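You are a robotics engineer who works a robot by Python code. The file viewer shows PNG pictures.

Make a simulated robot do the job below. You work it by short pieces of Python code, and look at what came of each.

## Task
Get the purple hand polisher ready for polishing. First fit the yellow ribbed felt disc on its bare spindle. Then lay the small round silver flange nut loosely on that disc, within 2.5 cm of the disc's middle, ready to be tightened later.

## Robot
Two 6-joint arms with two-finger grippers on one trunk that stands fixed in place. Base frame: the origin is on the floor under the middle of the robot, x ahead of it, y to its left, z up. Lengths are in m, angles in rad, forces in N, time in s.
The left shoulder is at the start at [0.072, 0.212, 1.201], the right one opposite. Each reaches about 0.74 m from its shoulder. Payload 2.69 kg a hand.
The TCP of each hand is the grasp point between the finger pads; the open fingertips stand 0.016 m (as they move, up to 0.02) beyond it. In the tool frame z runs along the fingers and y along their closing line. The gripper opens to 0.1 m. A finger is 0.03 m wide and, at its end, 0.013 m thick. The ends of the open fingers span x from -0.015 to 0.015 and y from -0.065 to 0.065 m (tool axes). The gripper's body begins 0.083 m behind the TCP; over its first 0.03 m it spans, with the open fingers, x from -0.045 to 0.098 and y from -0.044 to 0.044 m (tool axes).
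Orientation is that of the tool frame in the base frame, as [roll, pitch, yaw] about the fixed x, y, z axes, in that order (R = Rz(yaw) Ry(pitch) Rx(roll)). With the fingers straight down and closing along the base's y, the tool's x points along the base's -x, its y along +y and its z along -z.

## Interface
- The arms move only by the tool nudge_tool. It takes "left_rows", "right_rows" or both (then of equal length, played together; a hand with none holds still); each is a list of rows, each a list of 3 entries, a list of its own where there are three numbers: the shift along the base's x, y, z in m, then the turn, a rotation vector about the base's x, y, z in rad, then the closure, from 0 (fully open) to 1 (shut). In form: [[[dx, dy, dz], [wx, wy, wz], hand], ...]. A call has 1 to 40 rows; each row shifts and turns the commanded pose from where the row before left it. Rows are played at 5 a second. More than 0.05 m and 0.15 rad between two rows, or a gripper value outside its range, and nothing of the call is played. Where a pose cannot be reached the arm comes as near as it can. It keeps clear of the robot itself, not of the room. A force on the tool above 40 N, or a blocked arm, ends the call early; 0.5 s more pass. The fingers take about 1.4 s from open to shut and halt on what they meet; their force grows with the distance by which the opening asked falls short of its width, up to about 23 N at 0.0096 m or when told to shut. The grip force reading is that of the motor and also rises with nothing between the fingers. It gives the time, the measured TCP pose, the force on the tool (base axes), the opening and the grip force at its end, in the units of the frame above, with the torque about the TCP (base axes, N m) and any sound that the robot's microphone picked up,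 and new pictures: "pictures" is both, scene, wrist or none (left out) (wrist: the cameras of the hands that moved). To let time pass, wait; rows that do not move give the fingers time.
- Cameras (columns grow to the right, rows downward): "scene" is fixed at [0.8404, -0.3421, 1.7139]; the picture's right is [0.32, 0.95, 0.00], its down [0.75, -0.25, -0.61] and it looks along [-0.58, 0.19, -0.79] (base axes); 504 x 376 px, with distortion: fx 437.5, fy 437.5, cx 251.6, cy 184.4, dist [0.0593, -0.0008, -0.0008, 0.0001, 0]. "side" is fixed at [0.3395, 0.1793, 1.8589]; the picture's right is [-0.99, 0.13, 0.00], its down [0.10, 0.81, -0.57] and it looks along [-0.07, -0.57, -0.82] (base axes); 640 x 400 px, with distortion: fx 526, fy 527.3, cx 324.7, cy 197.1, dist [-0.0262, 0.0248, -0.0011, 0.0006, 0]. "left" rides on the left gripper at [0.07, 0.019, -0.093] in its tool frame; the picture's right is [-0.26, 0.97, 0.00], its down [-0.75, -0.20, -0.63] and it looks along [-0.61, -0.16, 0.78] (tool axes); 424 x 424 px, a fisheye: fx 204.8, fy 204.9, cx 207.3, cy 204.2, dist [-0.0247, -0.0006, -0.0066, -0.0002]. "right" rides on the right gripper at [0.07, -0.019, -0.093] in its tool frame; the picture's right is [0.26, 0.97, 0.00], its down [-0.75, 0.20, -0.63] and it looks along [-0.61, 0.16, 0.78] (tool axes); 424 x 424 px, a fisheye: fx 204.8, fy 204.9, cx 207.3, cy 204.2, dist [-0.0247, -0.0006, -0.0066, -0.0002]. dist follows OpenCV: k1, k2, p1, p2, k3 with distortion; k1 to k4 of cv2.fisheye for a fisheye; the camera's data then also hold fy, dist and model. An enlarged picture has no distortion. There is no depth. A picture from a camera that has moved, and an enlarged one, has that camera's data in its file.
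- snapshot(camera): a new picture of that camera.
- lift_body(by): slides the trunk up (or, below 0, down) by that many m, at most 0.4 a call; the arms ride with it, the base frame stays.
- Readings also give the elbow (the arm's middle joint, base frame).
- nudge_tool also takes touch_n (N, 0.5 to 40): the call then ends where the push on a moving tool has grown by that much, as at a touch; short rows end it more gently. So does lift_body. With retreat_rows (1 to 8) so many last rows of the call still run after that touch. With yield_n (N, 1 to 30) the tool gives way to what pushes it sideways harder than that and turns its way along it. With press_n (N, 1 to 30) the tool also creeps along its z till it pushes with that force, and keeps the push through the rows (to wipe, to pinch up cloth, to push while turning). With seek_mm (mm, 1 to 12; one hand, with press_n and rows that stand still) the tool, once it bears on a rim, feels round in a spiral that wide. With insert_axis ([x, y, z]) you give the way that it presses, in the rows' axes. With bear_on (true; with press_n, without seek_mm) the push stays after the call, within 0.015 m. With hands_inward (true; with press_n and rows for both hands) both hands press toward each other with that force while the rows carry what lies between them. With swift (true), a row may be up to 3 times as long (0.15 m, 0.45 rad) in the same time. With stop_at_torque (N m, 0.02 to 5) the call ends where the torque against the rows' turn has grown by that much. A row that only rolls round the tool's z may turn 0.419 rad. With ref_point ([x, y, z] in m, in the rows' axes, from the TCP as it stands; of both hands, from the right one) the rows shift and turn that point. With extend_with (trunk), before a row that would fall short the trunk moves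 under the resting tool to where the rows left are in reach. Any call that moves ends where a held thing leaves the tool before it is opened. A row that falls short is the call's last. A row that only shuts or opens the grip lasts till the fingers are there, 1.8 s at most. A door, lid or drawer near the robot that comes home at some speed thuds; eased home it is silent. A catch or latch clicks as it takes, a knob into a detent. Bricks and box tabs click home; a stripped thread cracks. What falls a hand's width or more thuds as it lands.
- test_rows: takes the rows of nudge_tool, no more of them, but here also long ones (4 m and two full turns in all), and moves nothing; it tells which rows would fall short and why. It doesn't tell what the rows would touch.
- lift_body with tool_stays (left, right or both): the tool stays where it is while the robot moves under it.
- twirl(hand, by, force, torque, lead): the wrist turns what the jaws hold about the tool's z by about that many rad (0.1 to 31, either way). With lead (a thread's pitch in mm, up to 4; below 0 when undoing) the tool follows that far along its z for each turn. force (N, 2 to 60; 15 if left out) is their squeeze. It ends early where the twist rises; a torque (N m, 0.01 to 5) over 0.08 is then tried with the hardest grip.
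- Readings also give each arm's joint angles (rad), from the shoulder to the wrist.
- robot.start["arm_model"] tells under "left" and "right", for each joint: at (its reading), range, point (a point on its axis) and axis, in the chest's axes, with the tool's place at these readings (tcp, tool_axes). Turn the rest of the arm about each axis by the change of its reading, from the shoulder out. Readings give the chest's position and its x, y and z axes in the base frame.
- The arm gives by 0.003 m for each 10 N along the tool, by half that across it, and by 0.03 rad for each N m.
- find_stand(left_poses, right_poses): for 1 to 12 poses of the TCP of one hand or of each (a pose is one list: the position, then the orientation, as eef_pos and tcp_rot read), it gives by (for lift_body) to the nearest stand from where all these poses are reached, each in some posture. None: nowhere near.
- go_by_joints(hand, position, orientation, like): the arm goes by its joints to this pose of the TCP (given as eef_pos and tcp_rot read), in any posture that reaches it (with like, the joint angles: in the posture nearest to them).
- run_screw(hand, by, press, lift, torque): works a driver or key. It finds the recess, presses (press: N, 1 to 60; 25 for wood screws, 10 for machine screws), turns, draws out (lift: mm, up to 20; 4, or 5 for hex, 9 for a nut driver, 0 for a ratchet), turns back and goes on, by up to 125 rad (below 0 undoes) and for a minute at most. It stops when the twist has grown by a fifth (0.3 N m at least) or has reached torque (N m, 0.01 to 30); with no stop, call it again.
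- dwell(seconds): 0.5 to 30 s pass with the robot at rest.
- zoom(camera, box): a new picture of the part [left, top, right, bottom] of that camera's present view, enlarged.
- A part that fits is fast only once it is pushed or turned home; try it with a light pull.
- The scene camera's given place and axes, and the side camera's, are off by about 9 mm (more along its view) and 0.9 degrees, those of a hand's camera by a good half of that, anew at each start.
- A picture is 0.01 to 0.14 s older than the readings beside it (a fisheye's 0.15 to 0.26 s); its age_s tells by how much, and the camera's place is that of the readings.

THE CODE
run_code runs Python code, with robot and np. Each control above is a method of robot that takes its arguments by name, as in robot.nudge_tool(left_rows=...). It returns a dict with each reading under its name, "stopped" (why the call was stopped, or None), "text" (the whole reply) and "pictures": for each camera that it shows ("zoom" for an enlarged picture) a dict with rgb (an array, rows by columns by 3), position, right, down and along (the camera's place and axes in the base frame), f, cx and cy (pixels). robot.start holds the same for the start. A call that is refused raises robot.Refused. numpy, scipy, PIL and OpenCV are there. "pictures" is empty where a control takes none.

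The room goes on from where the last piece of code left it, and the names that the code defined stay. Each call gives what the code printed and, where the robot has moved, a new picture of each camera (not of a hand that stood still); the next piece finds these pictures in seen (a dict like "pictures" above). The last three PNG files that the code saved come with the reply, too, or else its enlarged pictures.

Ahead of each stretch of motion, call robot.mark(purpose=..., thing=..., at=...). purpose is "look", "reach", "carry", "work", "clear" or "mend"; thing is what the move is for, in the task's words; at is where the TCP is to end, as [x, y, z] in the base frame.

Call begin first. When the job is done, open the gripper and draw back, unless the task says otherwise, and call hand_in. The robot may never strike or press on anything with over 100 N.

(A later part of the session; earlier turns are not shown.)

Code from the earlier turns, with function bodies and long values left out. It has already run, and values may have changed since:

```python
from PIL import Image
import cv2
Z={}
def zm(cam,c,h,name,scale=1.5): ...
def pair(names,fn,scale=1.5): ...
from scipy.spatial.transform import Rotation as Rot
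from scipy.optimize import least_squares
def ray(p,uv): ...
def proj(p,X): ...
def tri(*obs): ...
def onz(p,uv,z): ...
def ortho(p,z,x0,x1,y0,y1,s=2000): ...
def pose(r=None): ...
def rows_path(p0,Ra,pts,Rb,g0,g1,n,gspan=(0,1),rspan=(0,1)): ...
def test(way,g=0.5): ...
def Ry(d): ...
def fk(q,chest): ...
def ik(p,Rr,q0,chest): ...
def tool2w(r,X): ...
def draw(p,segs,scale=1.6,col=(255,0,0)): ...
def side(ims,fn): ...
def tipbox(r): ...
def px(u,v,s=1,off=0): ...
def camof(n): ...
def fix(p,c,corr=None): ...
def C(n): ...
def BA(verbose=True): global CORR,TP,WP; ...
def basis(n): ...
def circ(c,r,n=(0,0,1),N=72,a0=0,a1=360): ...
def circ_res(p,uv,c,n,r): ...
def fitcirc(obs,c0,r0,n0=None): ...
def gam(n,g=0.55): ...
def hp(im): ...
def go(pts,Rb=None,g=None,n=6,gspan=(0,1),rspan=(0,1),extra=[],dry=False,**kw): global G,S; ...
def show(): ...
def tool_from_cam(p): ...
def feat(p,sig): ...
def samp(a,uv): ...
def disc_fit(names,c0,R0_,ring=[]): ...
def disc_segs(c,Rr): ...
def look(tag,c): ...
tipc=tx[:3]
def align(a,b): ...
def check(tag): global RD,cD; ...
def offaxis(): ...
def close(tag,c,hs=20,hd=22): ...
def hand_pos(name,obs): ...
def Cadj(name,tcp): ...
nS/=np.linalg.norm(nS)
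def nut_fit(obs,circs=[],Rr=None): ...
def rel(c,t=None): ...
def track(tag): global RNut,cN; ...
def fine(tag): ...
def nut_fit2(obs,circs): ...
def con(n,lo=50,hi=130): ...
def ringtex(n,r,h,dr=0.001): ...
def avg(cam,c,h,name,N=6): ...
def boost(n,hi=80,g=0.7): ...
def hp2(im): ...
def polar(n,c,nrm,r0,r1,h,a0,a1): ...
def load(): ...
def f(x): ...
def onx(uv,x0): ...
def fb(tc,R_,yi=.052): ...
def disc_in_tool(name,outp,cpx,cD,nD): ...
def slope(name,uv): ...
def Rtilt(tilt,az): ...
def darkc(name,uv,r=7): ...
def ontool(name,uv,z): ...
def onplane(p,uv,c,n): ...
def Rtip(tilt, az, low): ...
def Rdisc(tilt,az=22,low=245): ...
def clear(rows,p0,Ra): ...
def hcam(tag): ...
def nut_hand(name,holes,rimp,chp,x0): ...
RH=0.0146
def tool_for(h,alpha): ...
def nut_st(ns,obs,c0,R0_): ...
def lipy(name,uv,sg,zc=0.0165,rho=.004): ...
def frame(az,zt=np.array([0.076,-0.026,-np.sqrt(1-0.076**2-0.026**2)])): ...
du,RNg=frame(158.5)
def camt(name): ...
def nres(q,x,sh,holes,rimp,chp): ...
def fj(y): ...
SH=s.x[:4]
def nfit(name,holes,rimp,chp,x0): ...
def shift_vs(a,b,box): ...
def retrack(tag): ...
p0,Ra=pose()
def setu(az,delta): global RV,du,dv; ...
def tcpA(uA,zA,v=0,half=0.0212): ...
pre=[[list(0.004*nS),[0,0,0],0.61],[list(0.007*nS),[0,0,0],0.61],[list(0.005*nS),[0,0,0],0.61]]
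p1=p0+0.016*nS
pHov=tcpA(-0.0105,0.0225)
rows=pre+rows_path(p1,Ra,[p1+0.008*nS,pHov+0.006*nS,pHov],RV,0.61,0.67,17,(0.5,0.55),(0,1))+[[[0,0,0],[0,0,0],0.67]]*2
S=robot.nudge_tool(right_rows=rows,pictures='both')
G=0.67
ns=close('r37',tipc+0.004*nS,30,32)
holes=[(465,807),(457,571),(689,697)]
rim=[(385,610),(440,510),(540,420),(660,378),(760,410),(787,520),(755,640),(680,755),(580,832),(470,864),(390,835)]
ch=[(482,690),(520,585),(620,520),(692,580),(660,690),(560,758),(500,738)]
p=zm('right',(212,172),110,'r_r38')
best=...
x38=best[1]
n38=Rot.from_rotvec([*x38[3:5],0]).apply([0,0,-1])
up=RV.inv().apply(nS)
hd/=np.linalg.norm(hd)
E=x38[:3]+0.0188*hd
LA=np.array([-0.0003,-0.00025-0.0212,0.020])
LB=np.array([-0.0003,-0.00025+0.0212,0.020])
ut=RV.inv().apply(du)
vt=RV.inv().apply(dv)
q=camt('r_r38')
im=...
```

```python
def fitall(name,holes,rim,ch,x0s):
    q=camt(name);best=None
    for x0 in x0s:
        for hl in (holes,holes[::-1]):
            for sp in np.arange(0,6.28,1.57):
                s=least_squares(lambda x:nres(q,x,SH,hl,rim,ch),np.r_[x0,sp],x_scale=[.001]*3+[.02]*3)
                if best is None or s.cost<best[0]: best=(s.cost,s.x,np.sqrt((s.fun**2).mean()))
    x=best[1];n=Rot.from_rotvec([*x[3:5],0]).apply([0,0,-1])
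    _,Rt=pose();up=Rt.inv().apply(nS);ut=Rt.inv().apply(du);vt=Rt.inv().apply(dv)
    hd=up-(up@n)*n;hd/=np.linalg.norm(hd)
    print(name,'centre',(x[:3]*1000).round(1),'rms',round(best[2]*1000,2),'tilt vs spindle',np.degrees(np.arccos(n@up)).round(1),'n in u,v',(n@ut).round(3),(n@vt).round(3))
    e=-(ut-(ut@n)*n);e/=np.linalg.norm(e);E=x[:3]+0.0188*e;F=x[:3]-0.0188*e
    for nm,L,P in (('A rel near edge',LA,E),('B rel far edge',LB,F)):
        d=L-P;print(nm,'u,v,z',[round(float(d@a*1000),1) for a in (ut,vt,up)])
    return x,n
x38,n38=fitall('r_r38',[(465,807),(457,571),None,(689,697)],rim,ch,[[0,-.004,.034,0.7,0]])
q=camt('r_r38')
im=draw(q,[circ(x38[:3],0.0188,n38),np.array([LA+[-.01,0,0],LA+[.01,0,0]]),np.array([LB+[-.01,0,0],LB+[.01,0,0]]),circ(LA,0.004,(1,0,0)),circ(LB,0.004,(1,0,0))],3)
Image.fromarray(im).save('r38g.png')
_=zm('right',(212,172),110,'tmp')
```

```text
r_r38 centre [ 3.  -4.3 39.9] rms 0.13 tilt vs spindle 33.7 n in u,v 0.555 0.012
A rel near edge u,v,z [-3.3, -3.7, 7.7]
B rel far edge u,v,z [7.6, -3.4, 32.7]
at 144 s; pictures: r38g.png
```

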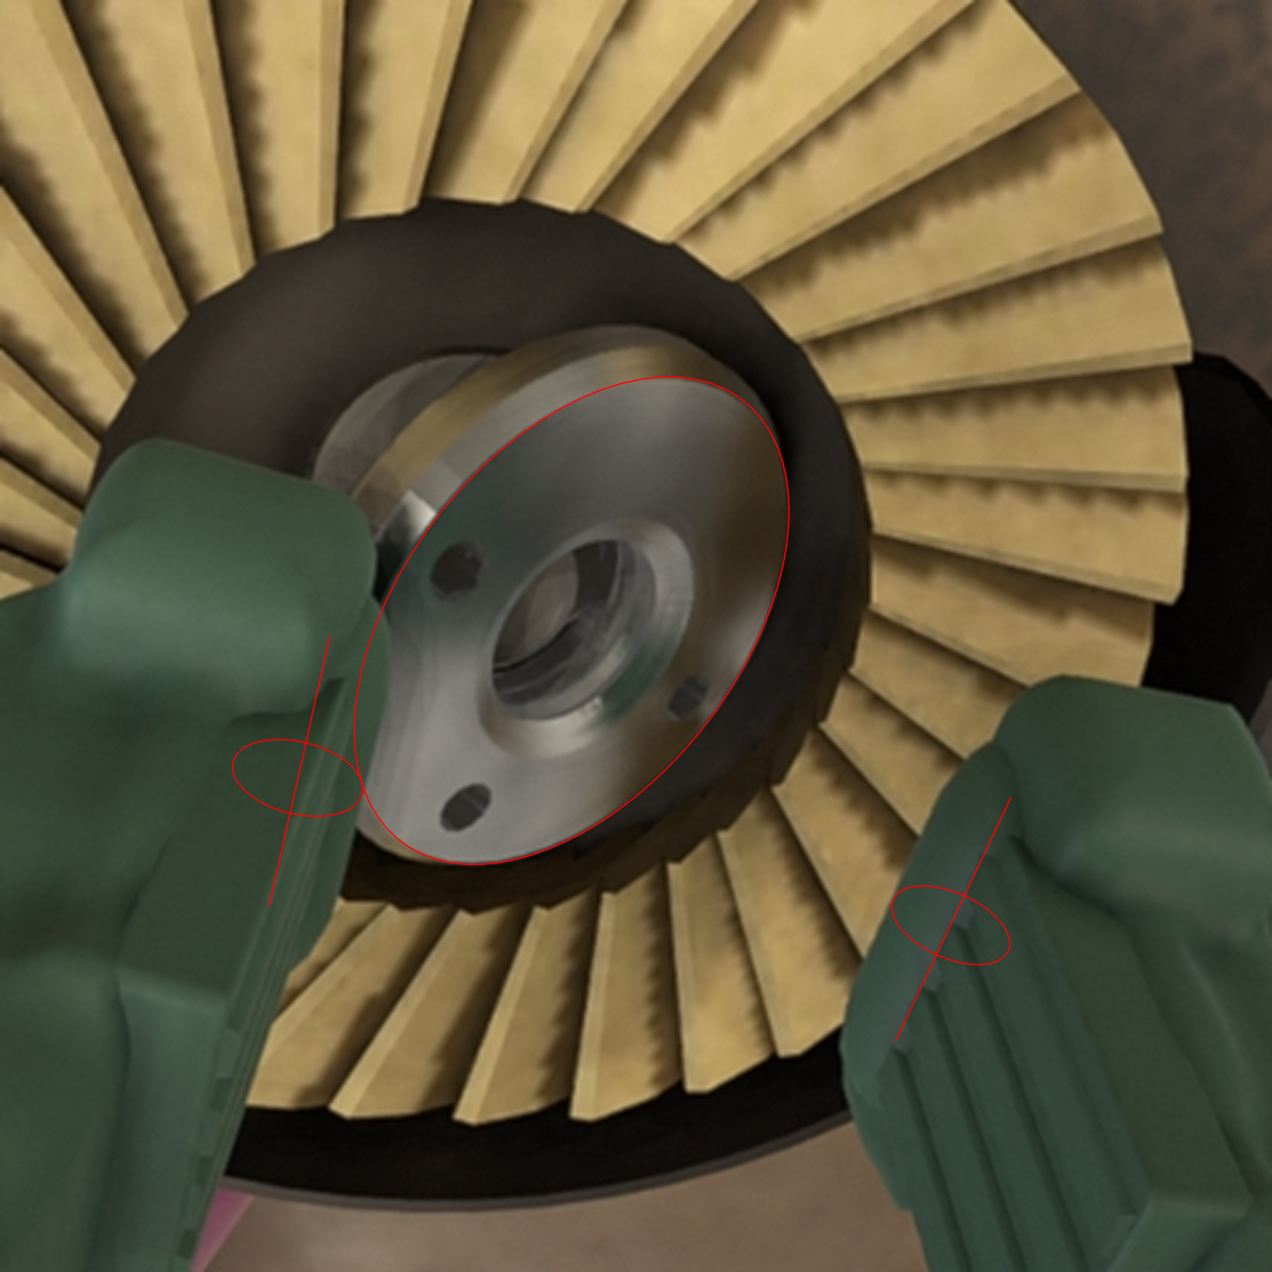

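```python
def uvz(u,v,z): return (u*du+v*dv+z*nS)/1000
def steps(L,g=None,**kw):
    global S,G
    g=G if g is None else g
    rows=[[uvz(*d).tolist(),[0,0,0],g] for d in L]
    S=robot.nudge_tool(right_rows=rows,**kw);G=g;show()
pH=pose()[0].copy()
def rel():
    d=pose()[0]-pH;print('TCP rel hover u,v,z',[round(float(d@a*1000),2) for a in (du,dv,nS)])
L=[(1.2,1.5,-1.6),(0.3,0.8,-1.6),(0,0,-1.0),(-0.9,0,-1.0),(-0.9,0,-1.0),(-0.8,0,-1.2),(-0.7,0,-1.2)]
robot.mark(purpose='mend',thing='flange nut',at=(pH+uvz(*np.sum(L,0))).tolist())
steps(L,touch_n=2.5)
rel()
def pics(tag):
    p=zm('right',(212,172),110,'r_'+tag)
    Image.fromarray(cv2.resize(p['rgb'],None,fx=3,fy=3,interpolation=cv2.INTER_CUBIC)).save('r'+tag+'.png')
    ns=close(tag,tipc+0.005*du+0.004*nS,24,28)
    side([cv2.resize(gam(n,0.7)['rgb'],None,fx=1.7,fy=1.7,interpolation=cv2.INTER_CUBIC) for n in ns],'sd'+tag+'.png')
pics('39')
```

```text
stopped: None t 145.9
{'eef_pos': [0.2831, -0.4746, 0.9765], 'tcp_rot': [3.13, 0.011, -2.095], 'wrist_force': [0.4, -0.9, -0.4], 'torque': [0.0, 0.0, 0.01], 'width': 0.0333, 'finger_force': 0.1, 'joint angles': [-0.244, 1.3, 0.0, 1.567, -1.815, 1.342, 2.014], 'elbow': [0.0559, -0.4892, 1.2444]} [-0.0003, -0.0, 1.3204]
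right joints allow a turn about the tool's z of: [0.873, -4.887]
TCP rel hover u,v,z [-3.02, 2.08, -8.83]
at 146 s; pictures: scene, right, side, r39.png, sd39.png
```

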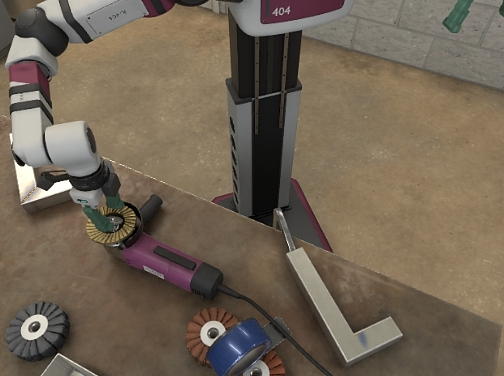

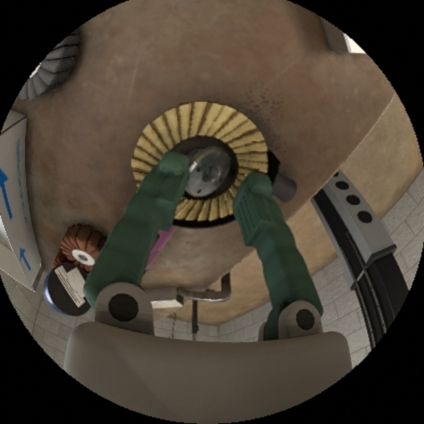

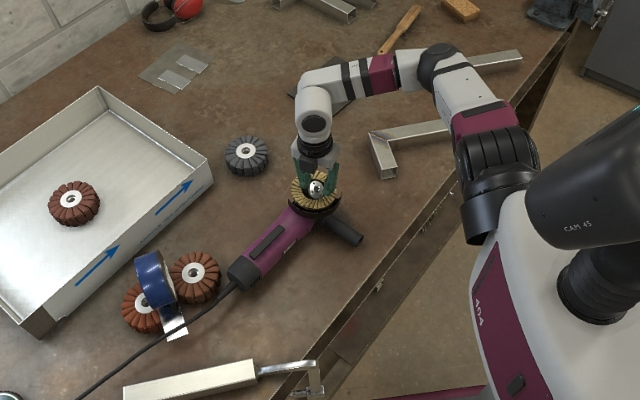

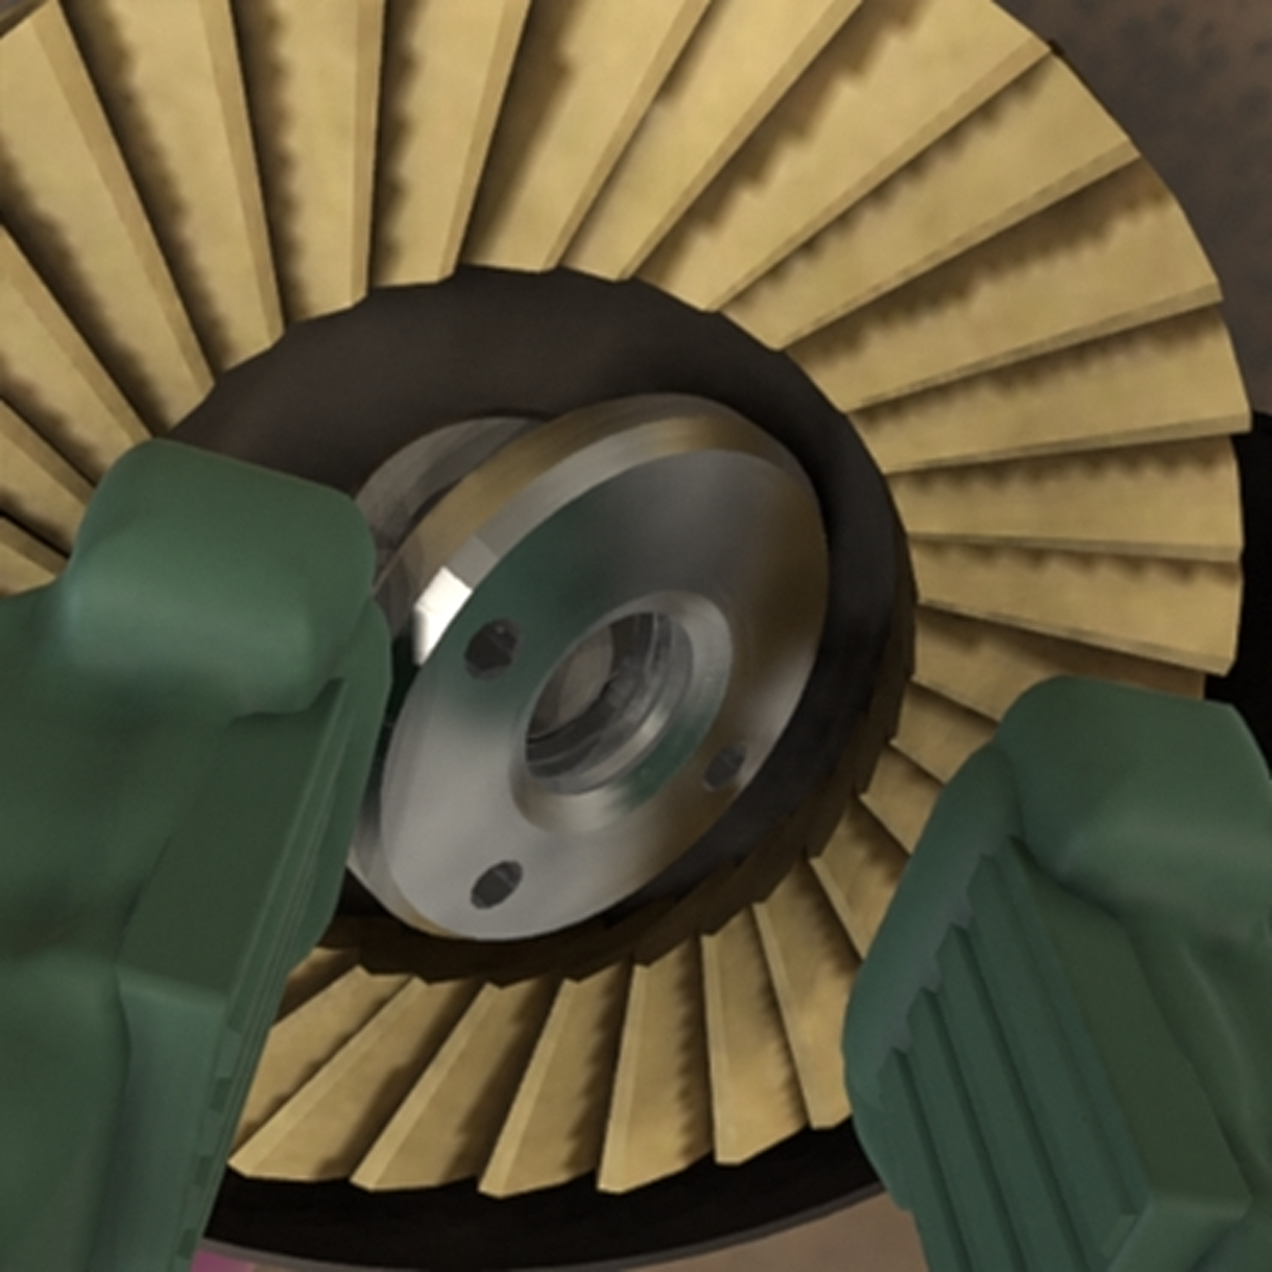

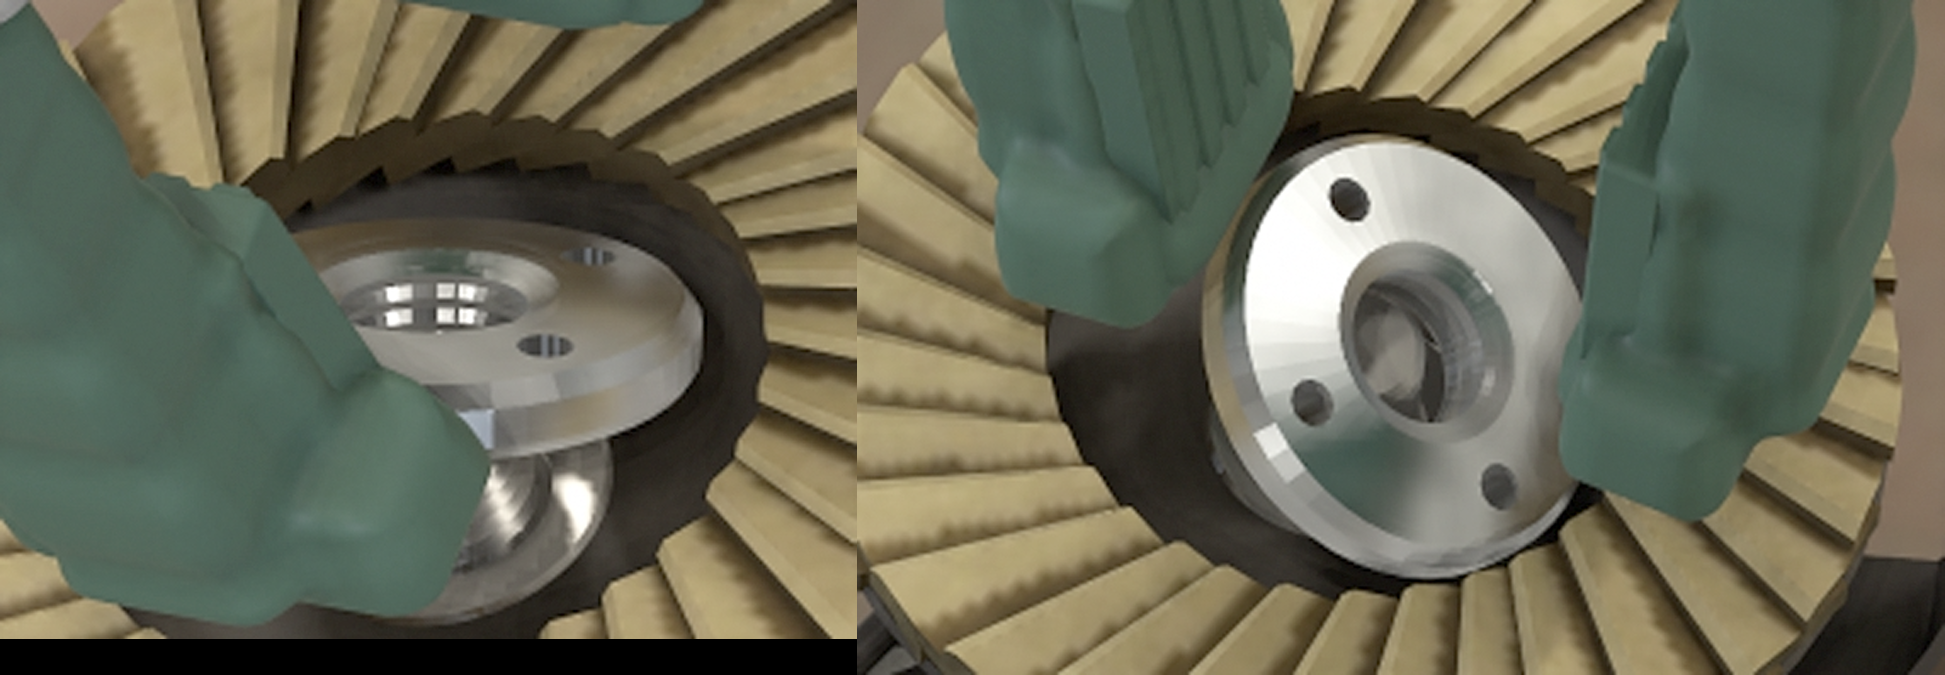

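```python
rim=[(383,780),(395,720),(425,655),(500,560),(580,492),(650,460),(720,451),(790,478),(825,540),(826,610),(800,695),(750,780),(680,855),(600,912),(500,939),(430,922),(392,865)]
ch=[(510,765),(530,685),(580,622),(660,590),(715,608),(733,660),(710,740),(660,800),(585,832),(530,815)]
x39,n39=fitall('r_r39' if 'r_r39' in Z else 'r_39',[(497,885),(492,648),None,(725,767)],rim,ch,[[0,-.004,.034,0.7,0]])
nm='r_39'
q=camt(nm)
im=draw(q,[circ(x39[:3],0.0188,n39),np.array([LA+[-.01,0,0],LA+[.01,0,0]]),np.array([LB+[-.01,0,0],LB+[.01,0,0]]),circ(LA,0.004,(1,0,0)),circ(LB,0.004,(1,0,0))],3)
Image.fromarray(im).save('r39g.png')
t_,R_=tool_from_cam(Z[nm]);print(t_,pose()[0])
for nm_,x_ in (('r_r38',x38),('r_39',x39)):
    t_,R_=tool_from_cam(Z[nm_]);c=t_+R_.apply(x_[:3]);d=c-tipc;print([round(float(d@a*1000),1) for a in (du,dv,nS)])
_=zm('right',(212,172),110,'tmp')
```

```text
r_39 centre [ 1.2 -1.6 34.2] rms 0.12 tilt vs spindle 32.5 n in u,v 0.537 0.02
A rel near edge u,v,z [-5.3, -2.0, 2.2]
B rel far edge u,v,z [5.2, -1.4, 26.4]
[ 0.2841 -0.4739  0.9767] [ 0.2831 -0.4746  0.9765]
[5.6, 1.3, 5.7]
[4.9, 1.3, 4.3]
at 146 s; pictures: r39g.png
```

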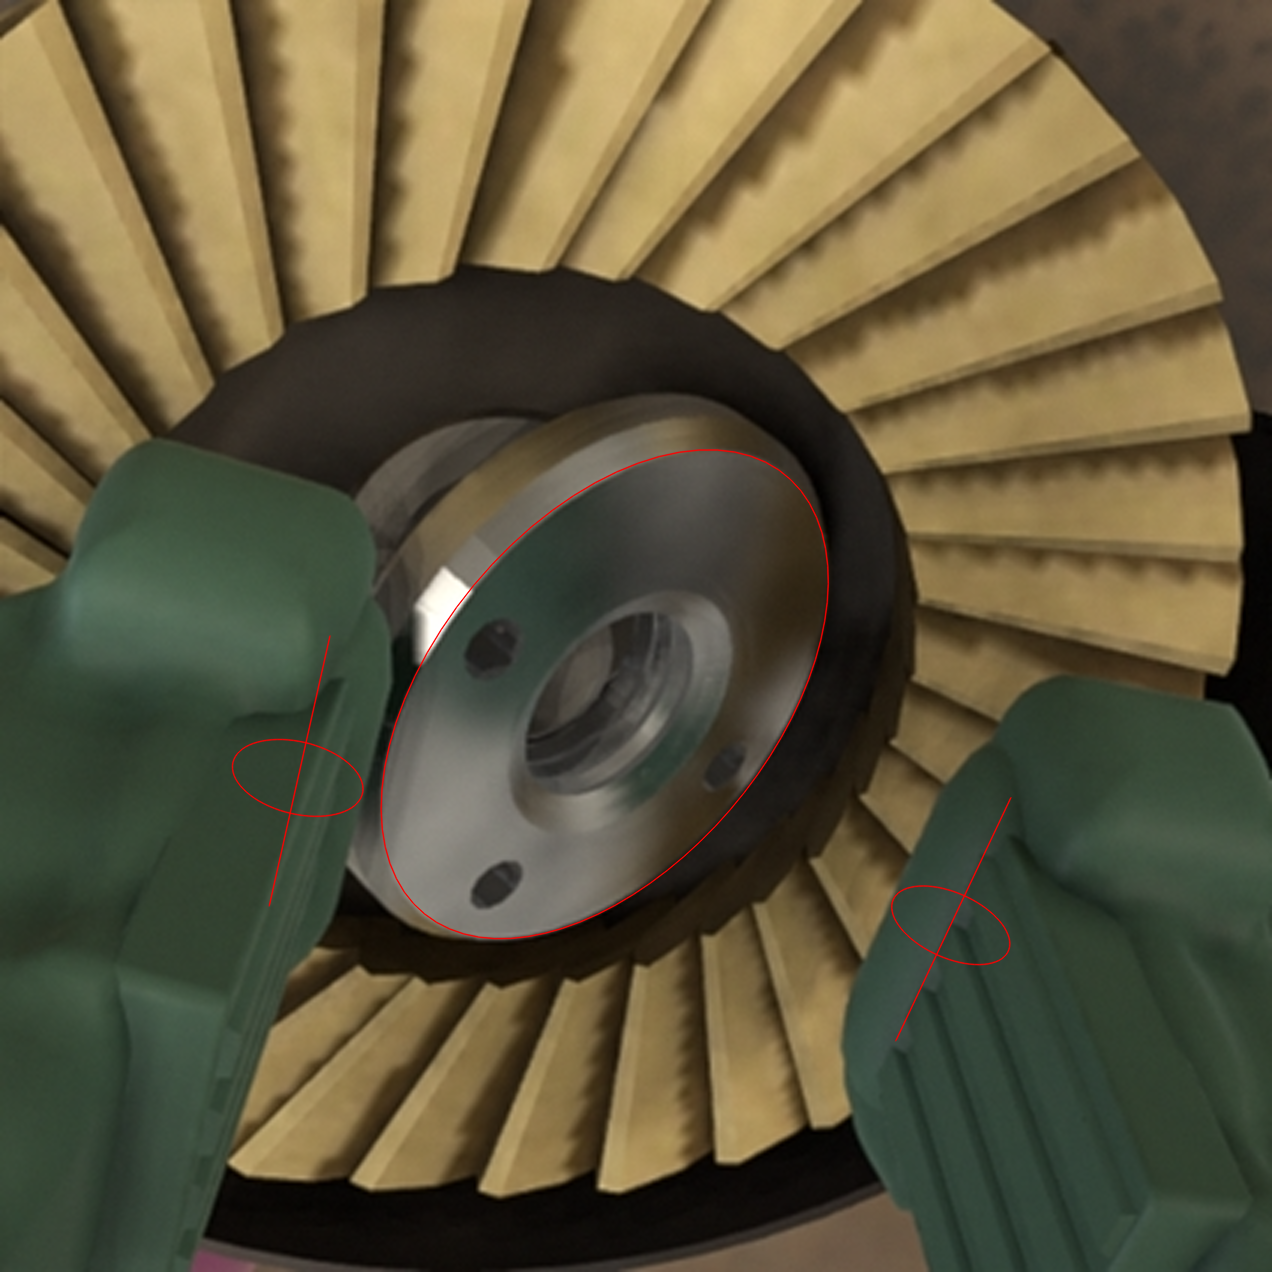

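```python
def felt_motion(n0,n1,dguess):
    p0=C(n0);p1=C(n1)
    g0=cv2.cvtColor(p0['rgb'],cv2.COLOR_RGB2GRAY).astype(np.float32);g1=cv2.cvtColor(p1['rgb'],cv2.COLOR_RGB2GRAY).astype(np.float32)
    def yel(p):
        r=p['rgb'].astype(float);m=((r[...,0]>r[...,1]*1.05)&(r[...,0]>r[...,2]*1.35)&(r[...,0]>70)).astype(np.uint8)
        return cv2.erode(cv2.morphologyEx(m,cv2.MORPH_CLOSE,np.ones((5,5))),np.ones((5,5))).astype(np.float32)
    m0,m1=yel(p0),yel(p1)
    a,b,n=basis(nS);P=np.array([tipc+0.001*nS+r*(np.cos(t)*a+np.sin(t)*b) for r in np.arange(0.028,0.049,0.001) for t in np.radians(np.arange(0,360,0.6))])
    # express both in the first picture's camera; solve for camera shift+turn
    x=np.r_[dguess,0,0,0]
    def cam(x):
        q=dict(p0);Rr=Rot.from_rotvec(x[3:]);q['position']=p0['position']+x[:3]
        for k in ('right','down','along'): q[k]=Rr.apply(p0[k])
        return q
    for sig in (4,2,1):
        a0=cv2.GaussianBlur(g0,(0,0),sig)-cv2.GaussianBlur(g0,(0,0),12);a1=cv2.GaussianBlur(g1,(0,0),sig)-cv2.GaussianBlur(g1,(0,0),12)
        u0=proj(p0,P);ok=(samp(m0,u0)>.9)&(samp(m1,proj(cam(x),P))>.9)&(u0.min(1)>5)&(u0.max(1)<418)
        u1=proj(cam(x),P);ok&=(u1.min(1)>5)&(u1.max(1)<418)
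        v=samp(a0,u0[ok])
        s=least_squares(lambda x:np.r_[samp(a1,proj(cam(x),P[ok]))-v,x[3:]*2e4],x,x_scale=[.001]*3+[.005]*3,loss='soft_l1',f_scale=5);x=s.x
    Rr=Rot.from_rotvec(x[3:]);t0,R0_=tool_from_cam(Z[n0]);tip0=t0+R0_.apply([0,0,.02]);tip1=p0['position']+x[:3]+Rr.apply(tip0-p0['position'])
    d=tip1-tip0;print(n0,'->',n1,'lip motion u,v,z',[round(float(d@a*1000),2) for a in (du,dv,nS)],'turn',np.degrees(x[3:]).round(2),'corr',np.corrcoef(samp(a1,proj(cam(x),P[ok])),v)[0,1].round(3),ok.sum())
    return d
d=felt_motion('r_r38','r_39',uvz(-2,2,-7))
for n in ('r_r38','r_39'):
    t0,R0_=tool_from_cam(Z[n]);print(t0,R0_.as_euler('xyz'))
```

```text
r_r38 -> r_39 lip motion u,v,z [-2.06, 1.08, -7.35] turn [ 0.13 -0.01  0.16] corr 0.99 5687
[ 0.282  -0.4706  0.9837] [ 3.1302  0.0116 -2.0946]
[ 0.2841 -0.4739  0.9767] [ 3.1309  0.0125 -2.0927]
at 146 s; pictures: none, as the robot has not moved
```

```python
L=[(0.8,0.3,1.6),(1.7,0.3,1.0),(1.5,0.3,0.0),(0.3,0,-1.0),(-0.3,0,-1.3),(-0.6,0,-1.4),(-0.6,0,-1.4),(-0.4,0,-1.0)]
robot.mark(purpose='mend',thing='flange nut',at=(pose()[0]+uvz(*np.sum(L,0))).tolist())
steps(L,touch_n=2.5)
pics('40')
print(np.sum(L,0));d=felt_motion('r_39','r_40',uvz(*np.sum(L,0)))
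```

```text
stopped: None t 147.8
{'eef_pos': [0.2808, -0.4738, 0.9731], 'tcp_rot': [3.13, 0.011, -2.095], 'wrist_force': [-0.9, 0.1, 0.8], 'torque': [-0.01, 0.0, 0.0], 'width': 0.0333, 'finger_force': 0.0, 'joint angles': [-0.255, 1.297, 0.0, 1.567, -1.819, 1.332, 2.011], 'elbow': [0.0526, -0.4873, 1.241]} [-0.0005, -0.0, 1.3204]
right joints allow a turn about the tool's z of: [0.873, -4.887]
[ 2.4  0.9 -3.5]
r_39 -> r_40 lip motion u,v,z [3.44, 2.42, -3.37] turn [-0.03  0.03 -0.01] corr 0.987 5190
at 148 s; pictures: scene, right, side, r40.png, sd40.png
```

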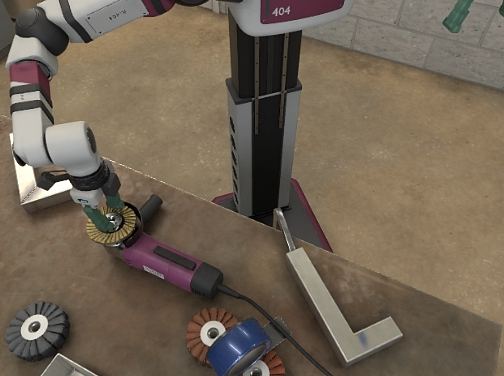

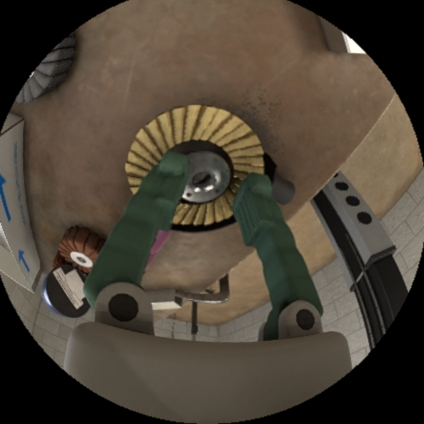

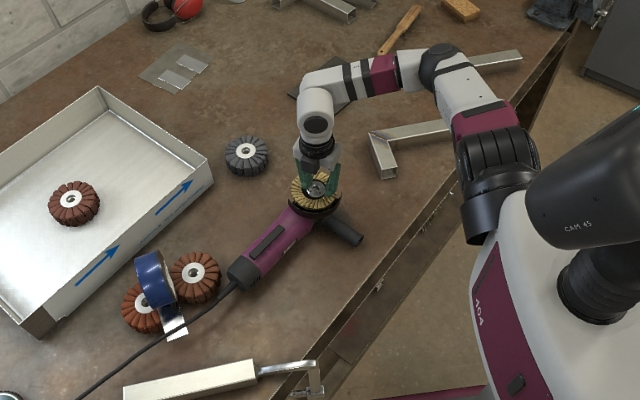

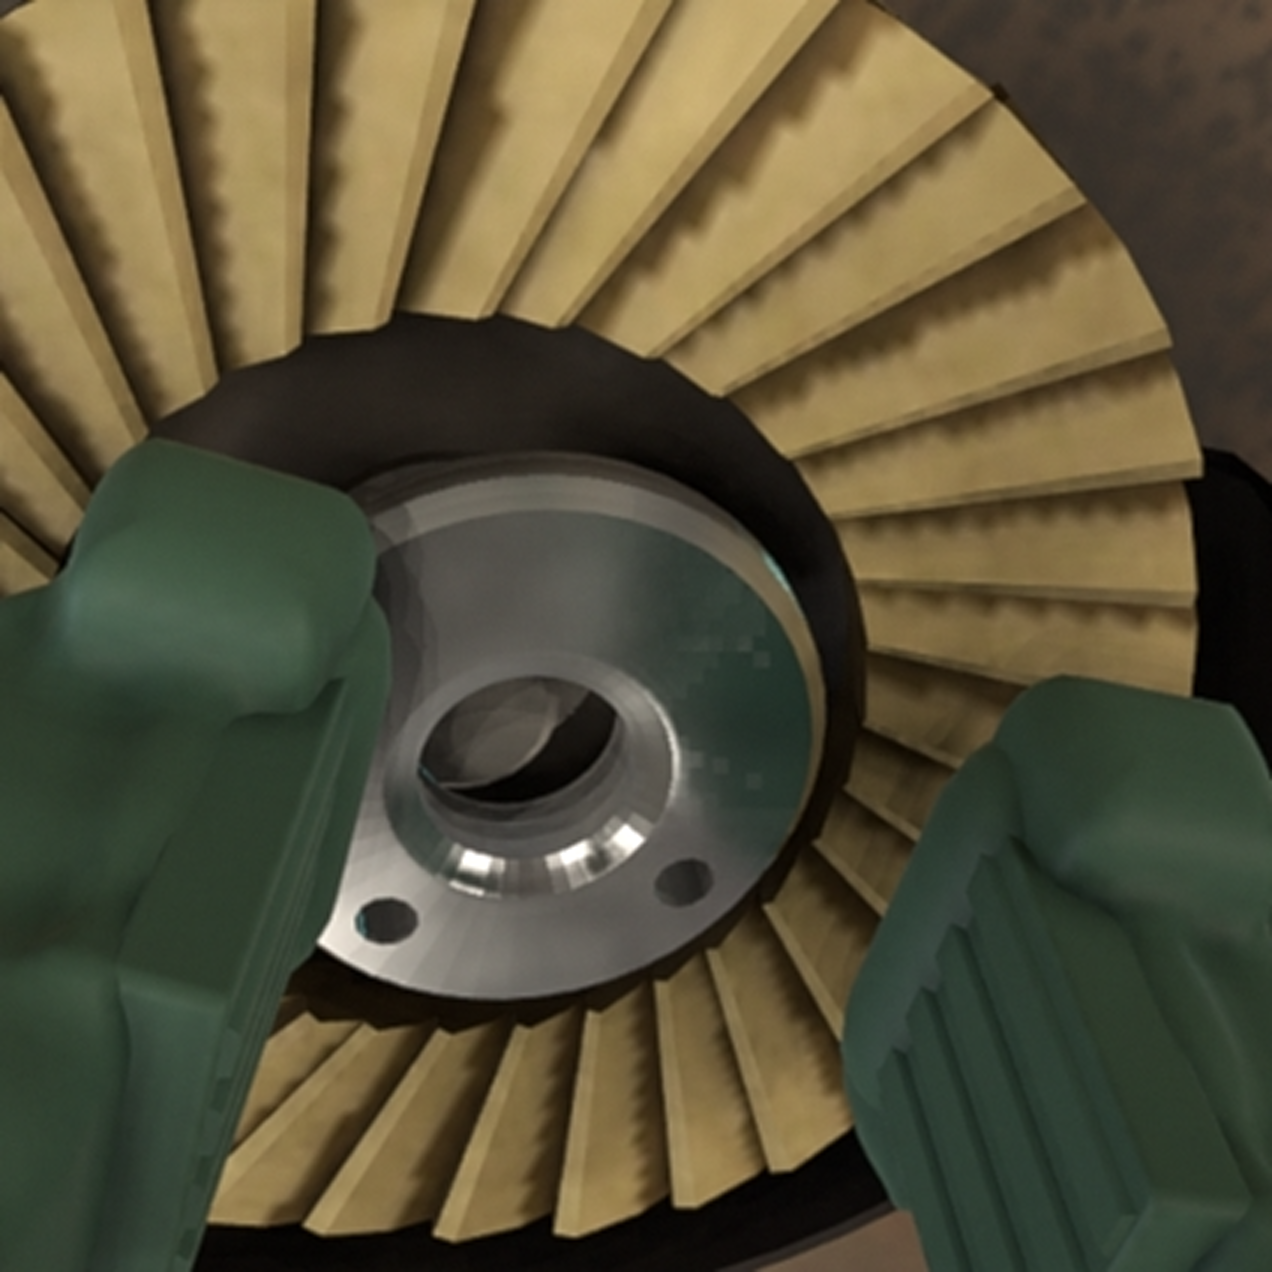

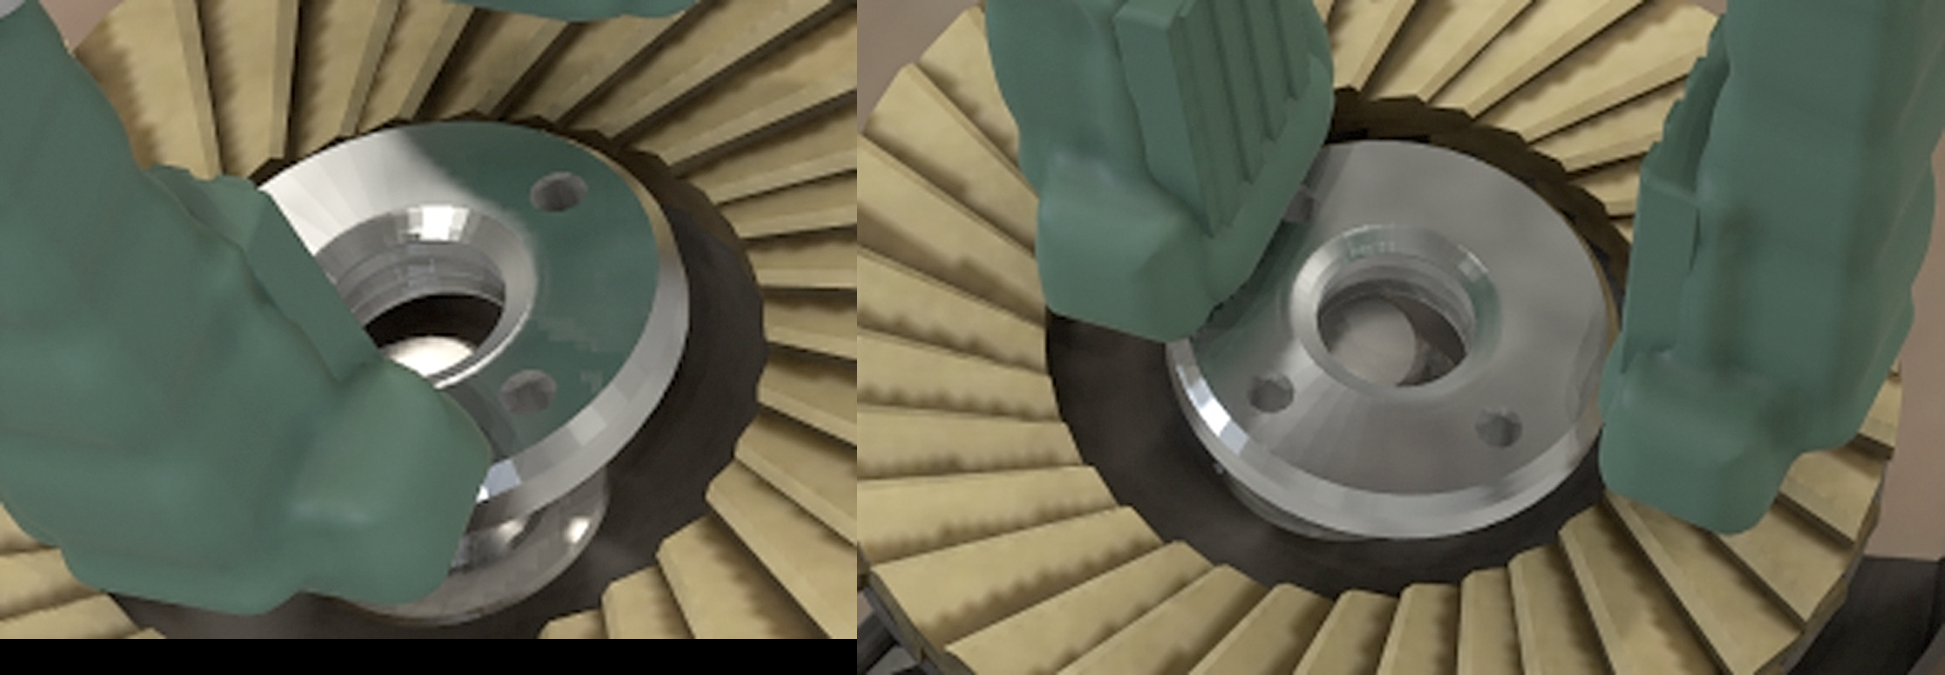

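```python
rim=[(380,548),(450,520),(540,510),(640,525),(720,570),(780,635),(810,720),(805,800),(770,870),(700,938),(600,985),(500,998),(400,985),(330,950)]
ch=[(385,785),(410,715),(470,665),(550,648),(630,675),(675,740),(665,810),(610,870),(520,898),(440,880),(395,835)]
x40,n40=fitall('r_40',[(386,920),None,None,(684,882)],rim,ch,[[0,-.002,.03,0.1,0]])
nm='r_40';q=camt(nm)
im=draw(q,[circ(x40[:3],0.0188,n40),np.array([LA+[-.01,0,0],LA+[.01,0,0]]),np.array([LB+[-.01,0,0],LB+[.01,0,0]]),circ(LA,0.004,(1,0,0)),circ(LB,0.004,(1,0,0))],3)
Image.fromarray(im).save('r40g.png')
t_,R_=tool_from_cam(Z[nm]);c=t_+R_.apply(x40[:3]);print('nut by hand cam',[round(float((c-tipc)@a*1000),1) for a in (du,dv,nS)])
def st(tag,hs,rs,hd,rd,c0=None):
    best=None
    import io,contextlib
    for sg in (1,-1):
        for sp in np.arange(0,6.28,0.785):
            obs=[('s_'+tag,0,{sg*k:v for k,v in hs.items()},rs),('d_'+tag,857,{sg*k:v for k,v in hd.items()},rd)]
            f=io.StringIO()
            with contextlib.redirect_stdout(f): c,R=nut_st(None,obs,tipc+0.005*du+0.006*nS if c0 is None else c0,Rot.from_rotvec([0,0,sp]))
            rms=float(f.getvalue().split()[1])
            if best is None or rms<best[0]: best=(rms,c,R,f.getvalue())
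    c,R=best[1:3];n=R.apply([0,0,1]);print(best[3].strip());print('  u,v,z',[round(float((c-tipc)@a*1000),1) for a in (du,dv,nS)],'n u,v',(n@du).round(3),(n@dv).round(3))
    return c,R
c40,R40=st('40',{0:(528,392),1:(559,190)},[(265,188),(330,150),(400,128),(480,122),(560,140),(630,185),(657,260),(630,345),(560,420),(500,462)],
 {0:(1272,394),1:(1499,428)},[(1195,345),(1230,410),(1300,468),(1400,494),(1500,475),(1570,425),(1610,340),(1590,250),(1530,180),(1450,145),(1380,140)])
side([draw(gam(n,0.7),[circ(c40,0.019,R40.apply([0,0,1])),circ(tipc,0.0068,nS)],1.7) for n in ('s_40','d_40')],'sd40g.png')
_=zm('right',(212,172),110,'tmp')
```

```text
r_40 centre [-1.4 -6.8 28.1] rms 0.12 tilt vs spindle 2.1 n in u,v 0.034 0.011
A rel near edge u,v,z [3.5, 1.0, 6.0]
B rel far edge u,v,z [8.1, 1.1, 11.3]
nut by hand cam [1.9, 1.7, 6.7]
rms 0.23 top centre [ 0.2854 -0.4747  0.9447] over tip 6.6 off axis [-4.1  1.7 -0.4] tilt vs spindle 3.3 low az 157.2 tilt vs level 8.2
  u,v,z [4.4, 0.6, 6.6] n u,v 0.057 0.007
at 148 s; pictures: r40g.png, sd40g.png
```

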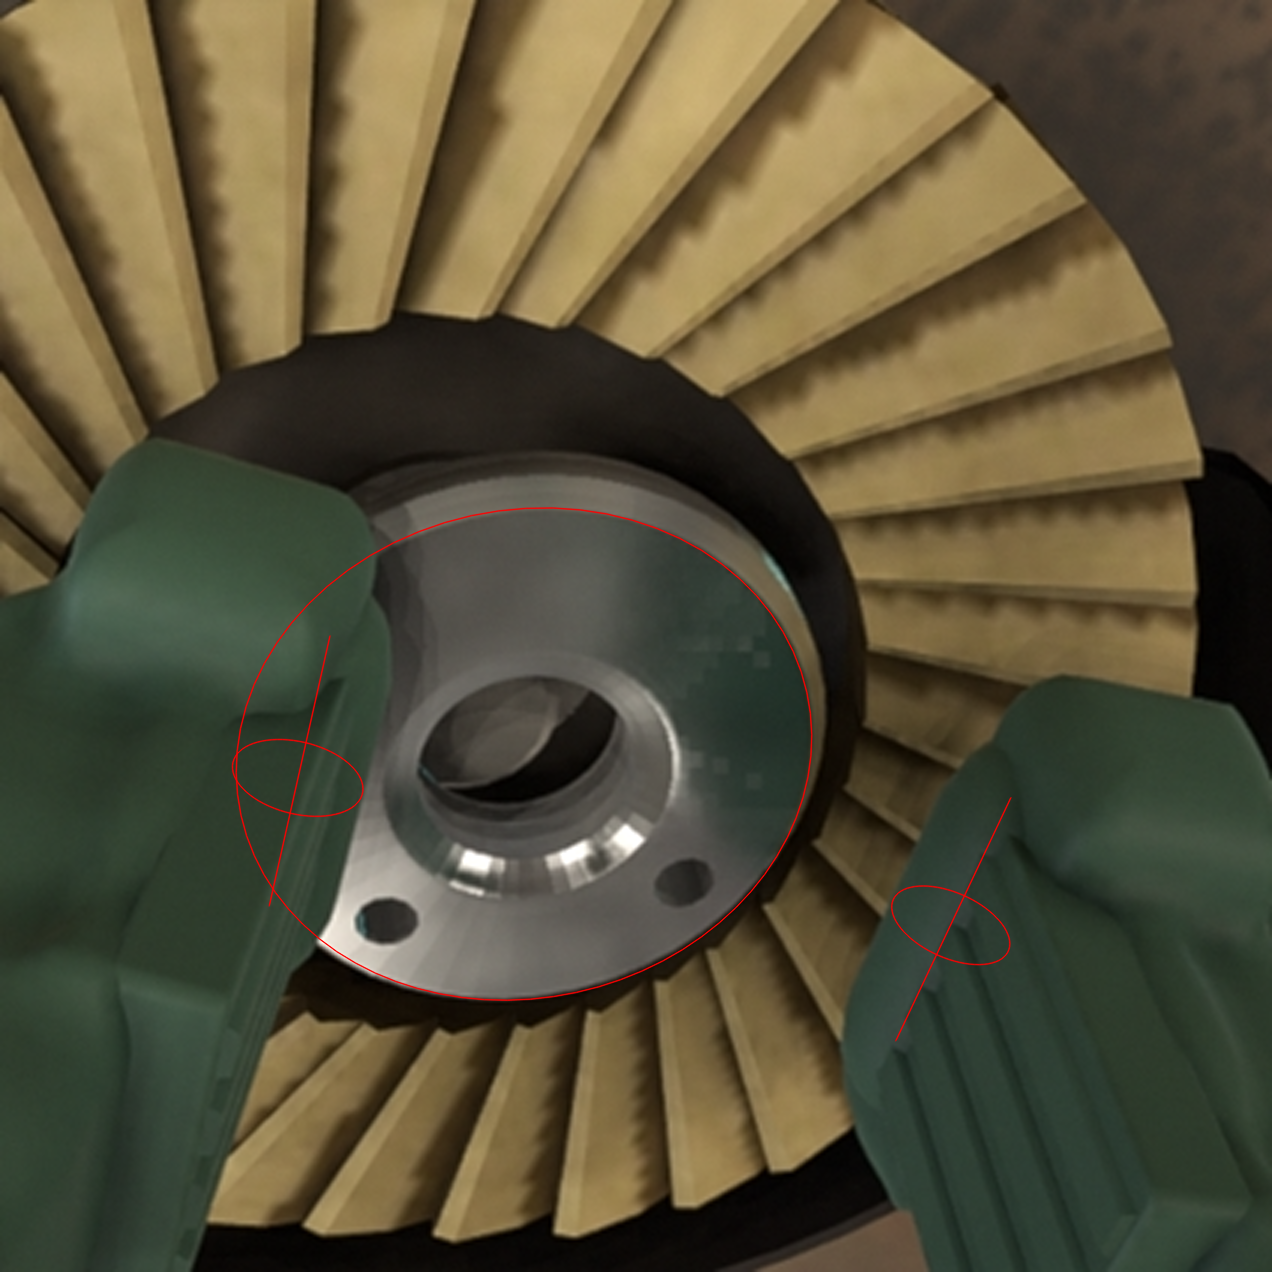

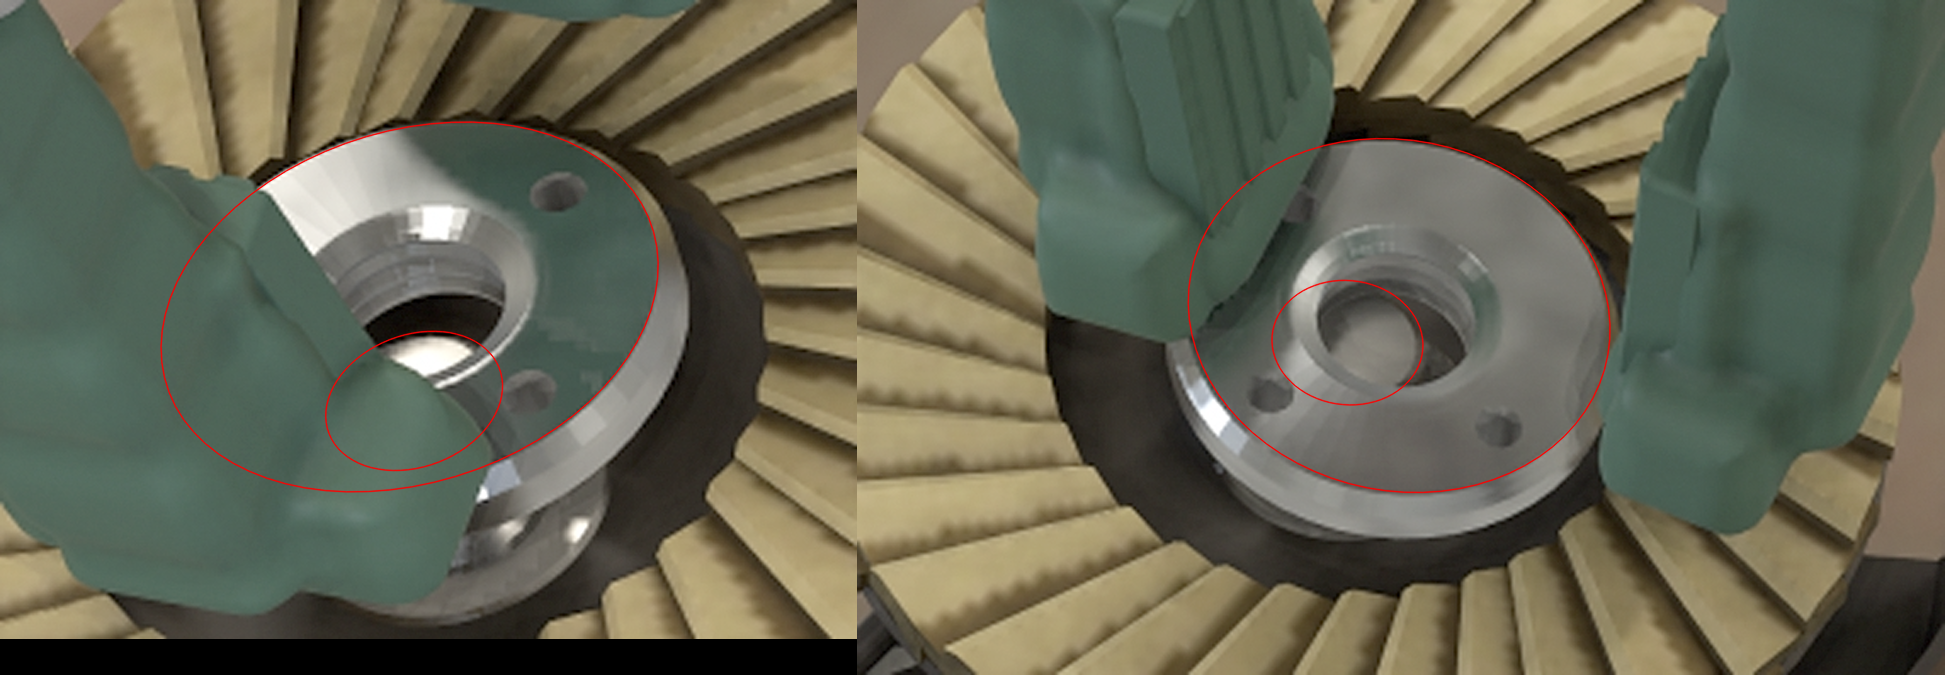

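```python
L=[(-1.2,0,0.0),(-1.5,0,-0.1),(-1.5,0,-0.4),(-1.0,0,-0.6)]
robot.mark(purpose='mend',thing='flange nut',at=(pose()[0]+uvz(*np.sum(L,0))).tolist())
steps(L,touch_n=2.5)
pics('41')
print(np.sum(L,0));d=felt_motion('r_40','r_41',uvz(*np.sum(L,0)))
```

```text
stopped: None t 149.0
{'eef_pos': [0.2839, -0.4789, 0.9729], 'tcp_rot': [3.129, 0.012, -2.098], 'wrist_force': [-0.2, 0.5, -0.1], 'torque': [0.0, -0.01, -0.01], 'width': 0.0333, 'finger_force': 0.1, 'joint angles': [-0.23, 1.283, 0.0, 1.543, -1.829, 1.349, 1.995], 'elbow': [0.0569, -0.4893, 1.2364]} [-0.0005, -0.0001, 1.3204]
right joints allow a turn about the tool's z of: [0.873, -4.887]
[-5.2  0.  -1.1]
r_40 -> r_41 lip motion u,v,z [-5.72, 0.28, -1.25] turn [-0.    0.02  0.02] corr 0.981 4826
at 149 s; pictures: scene, right, side, r41.png, sd41.png
```

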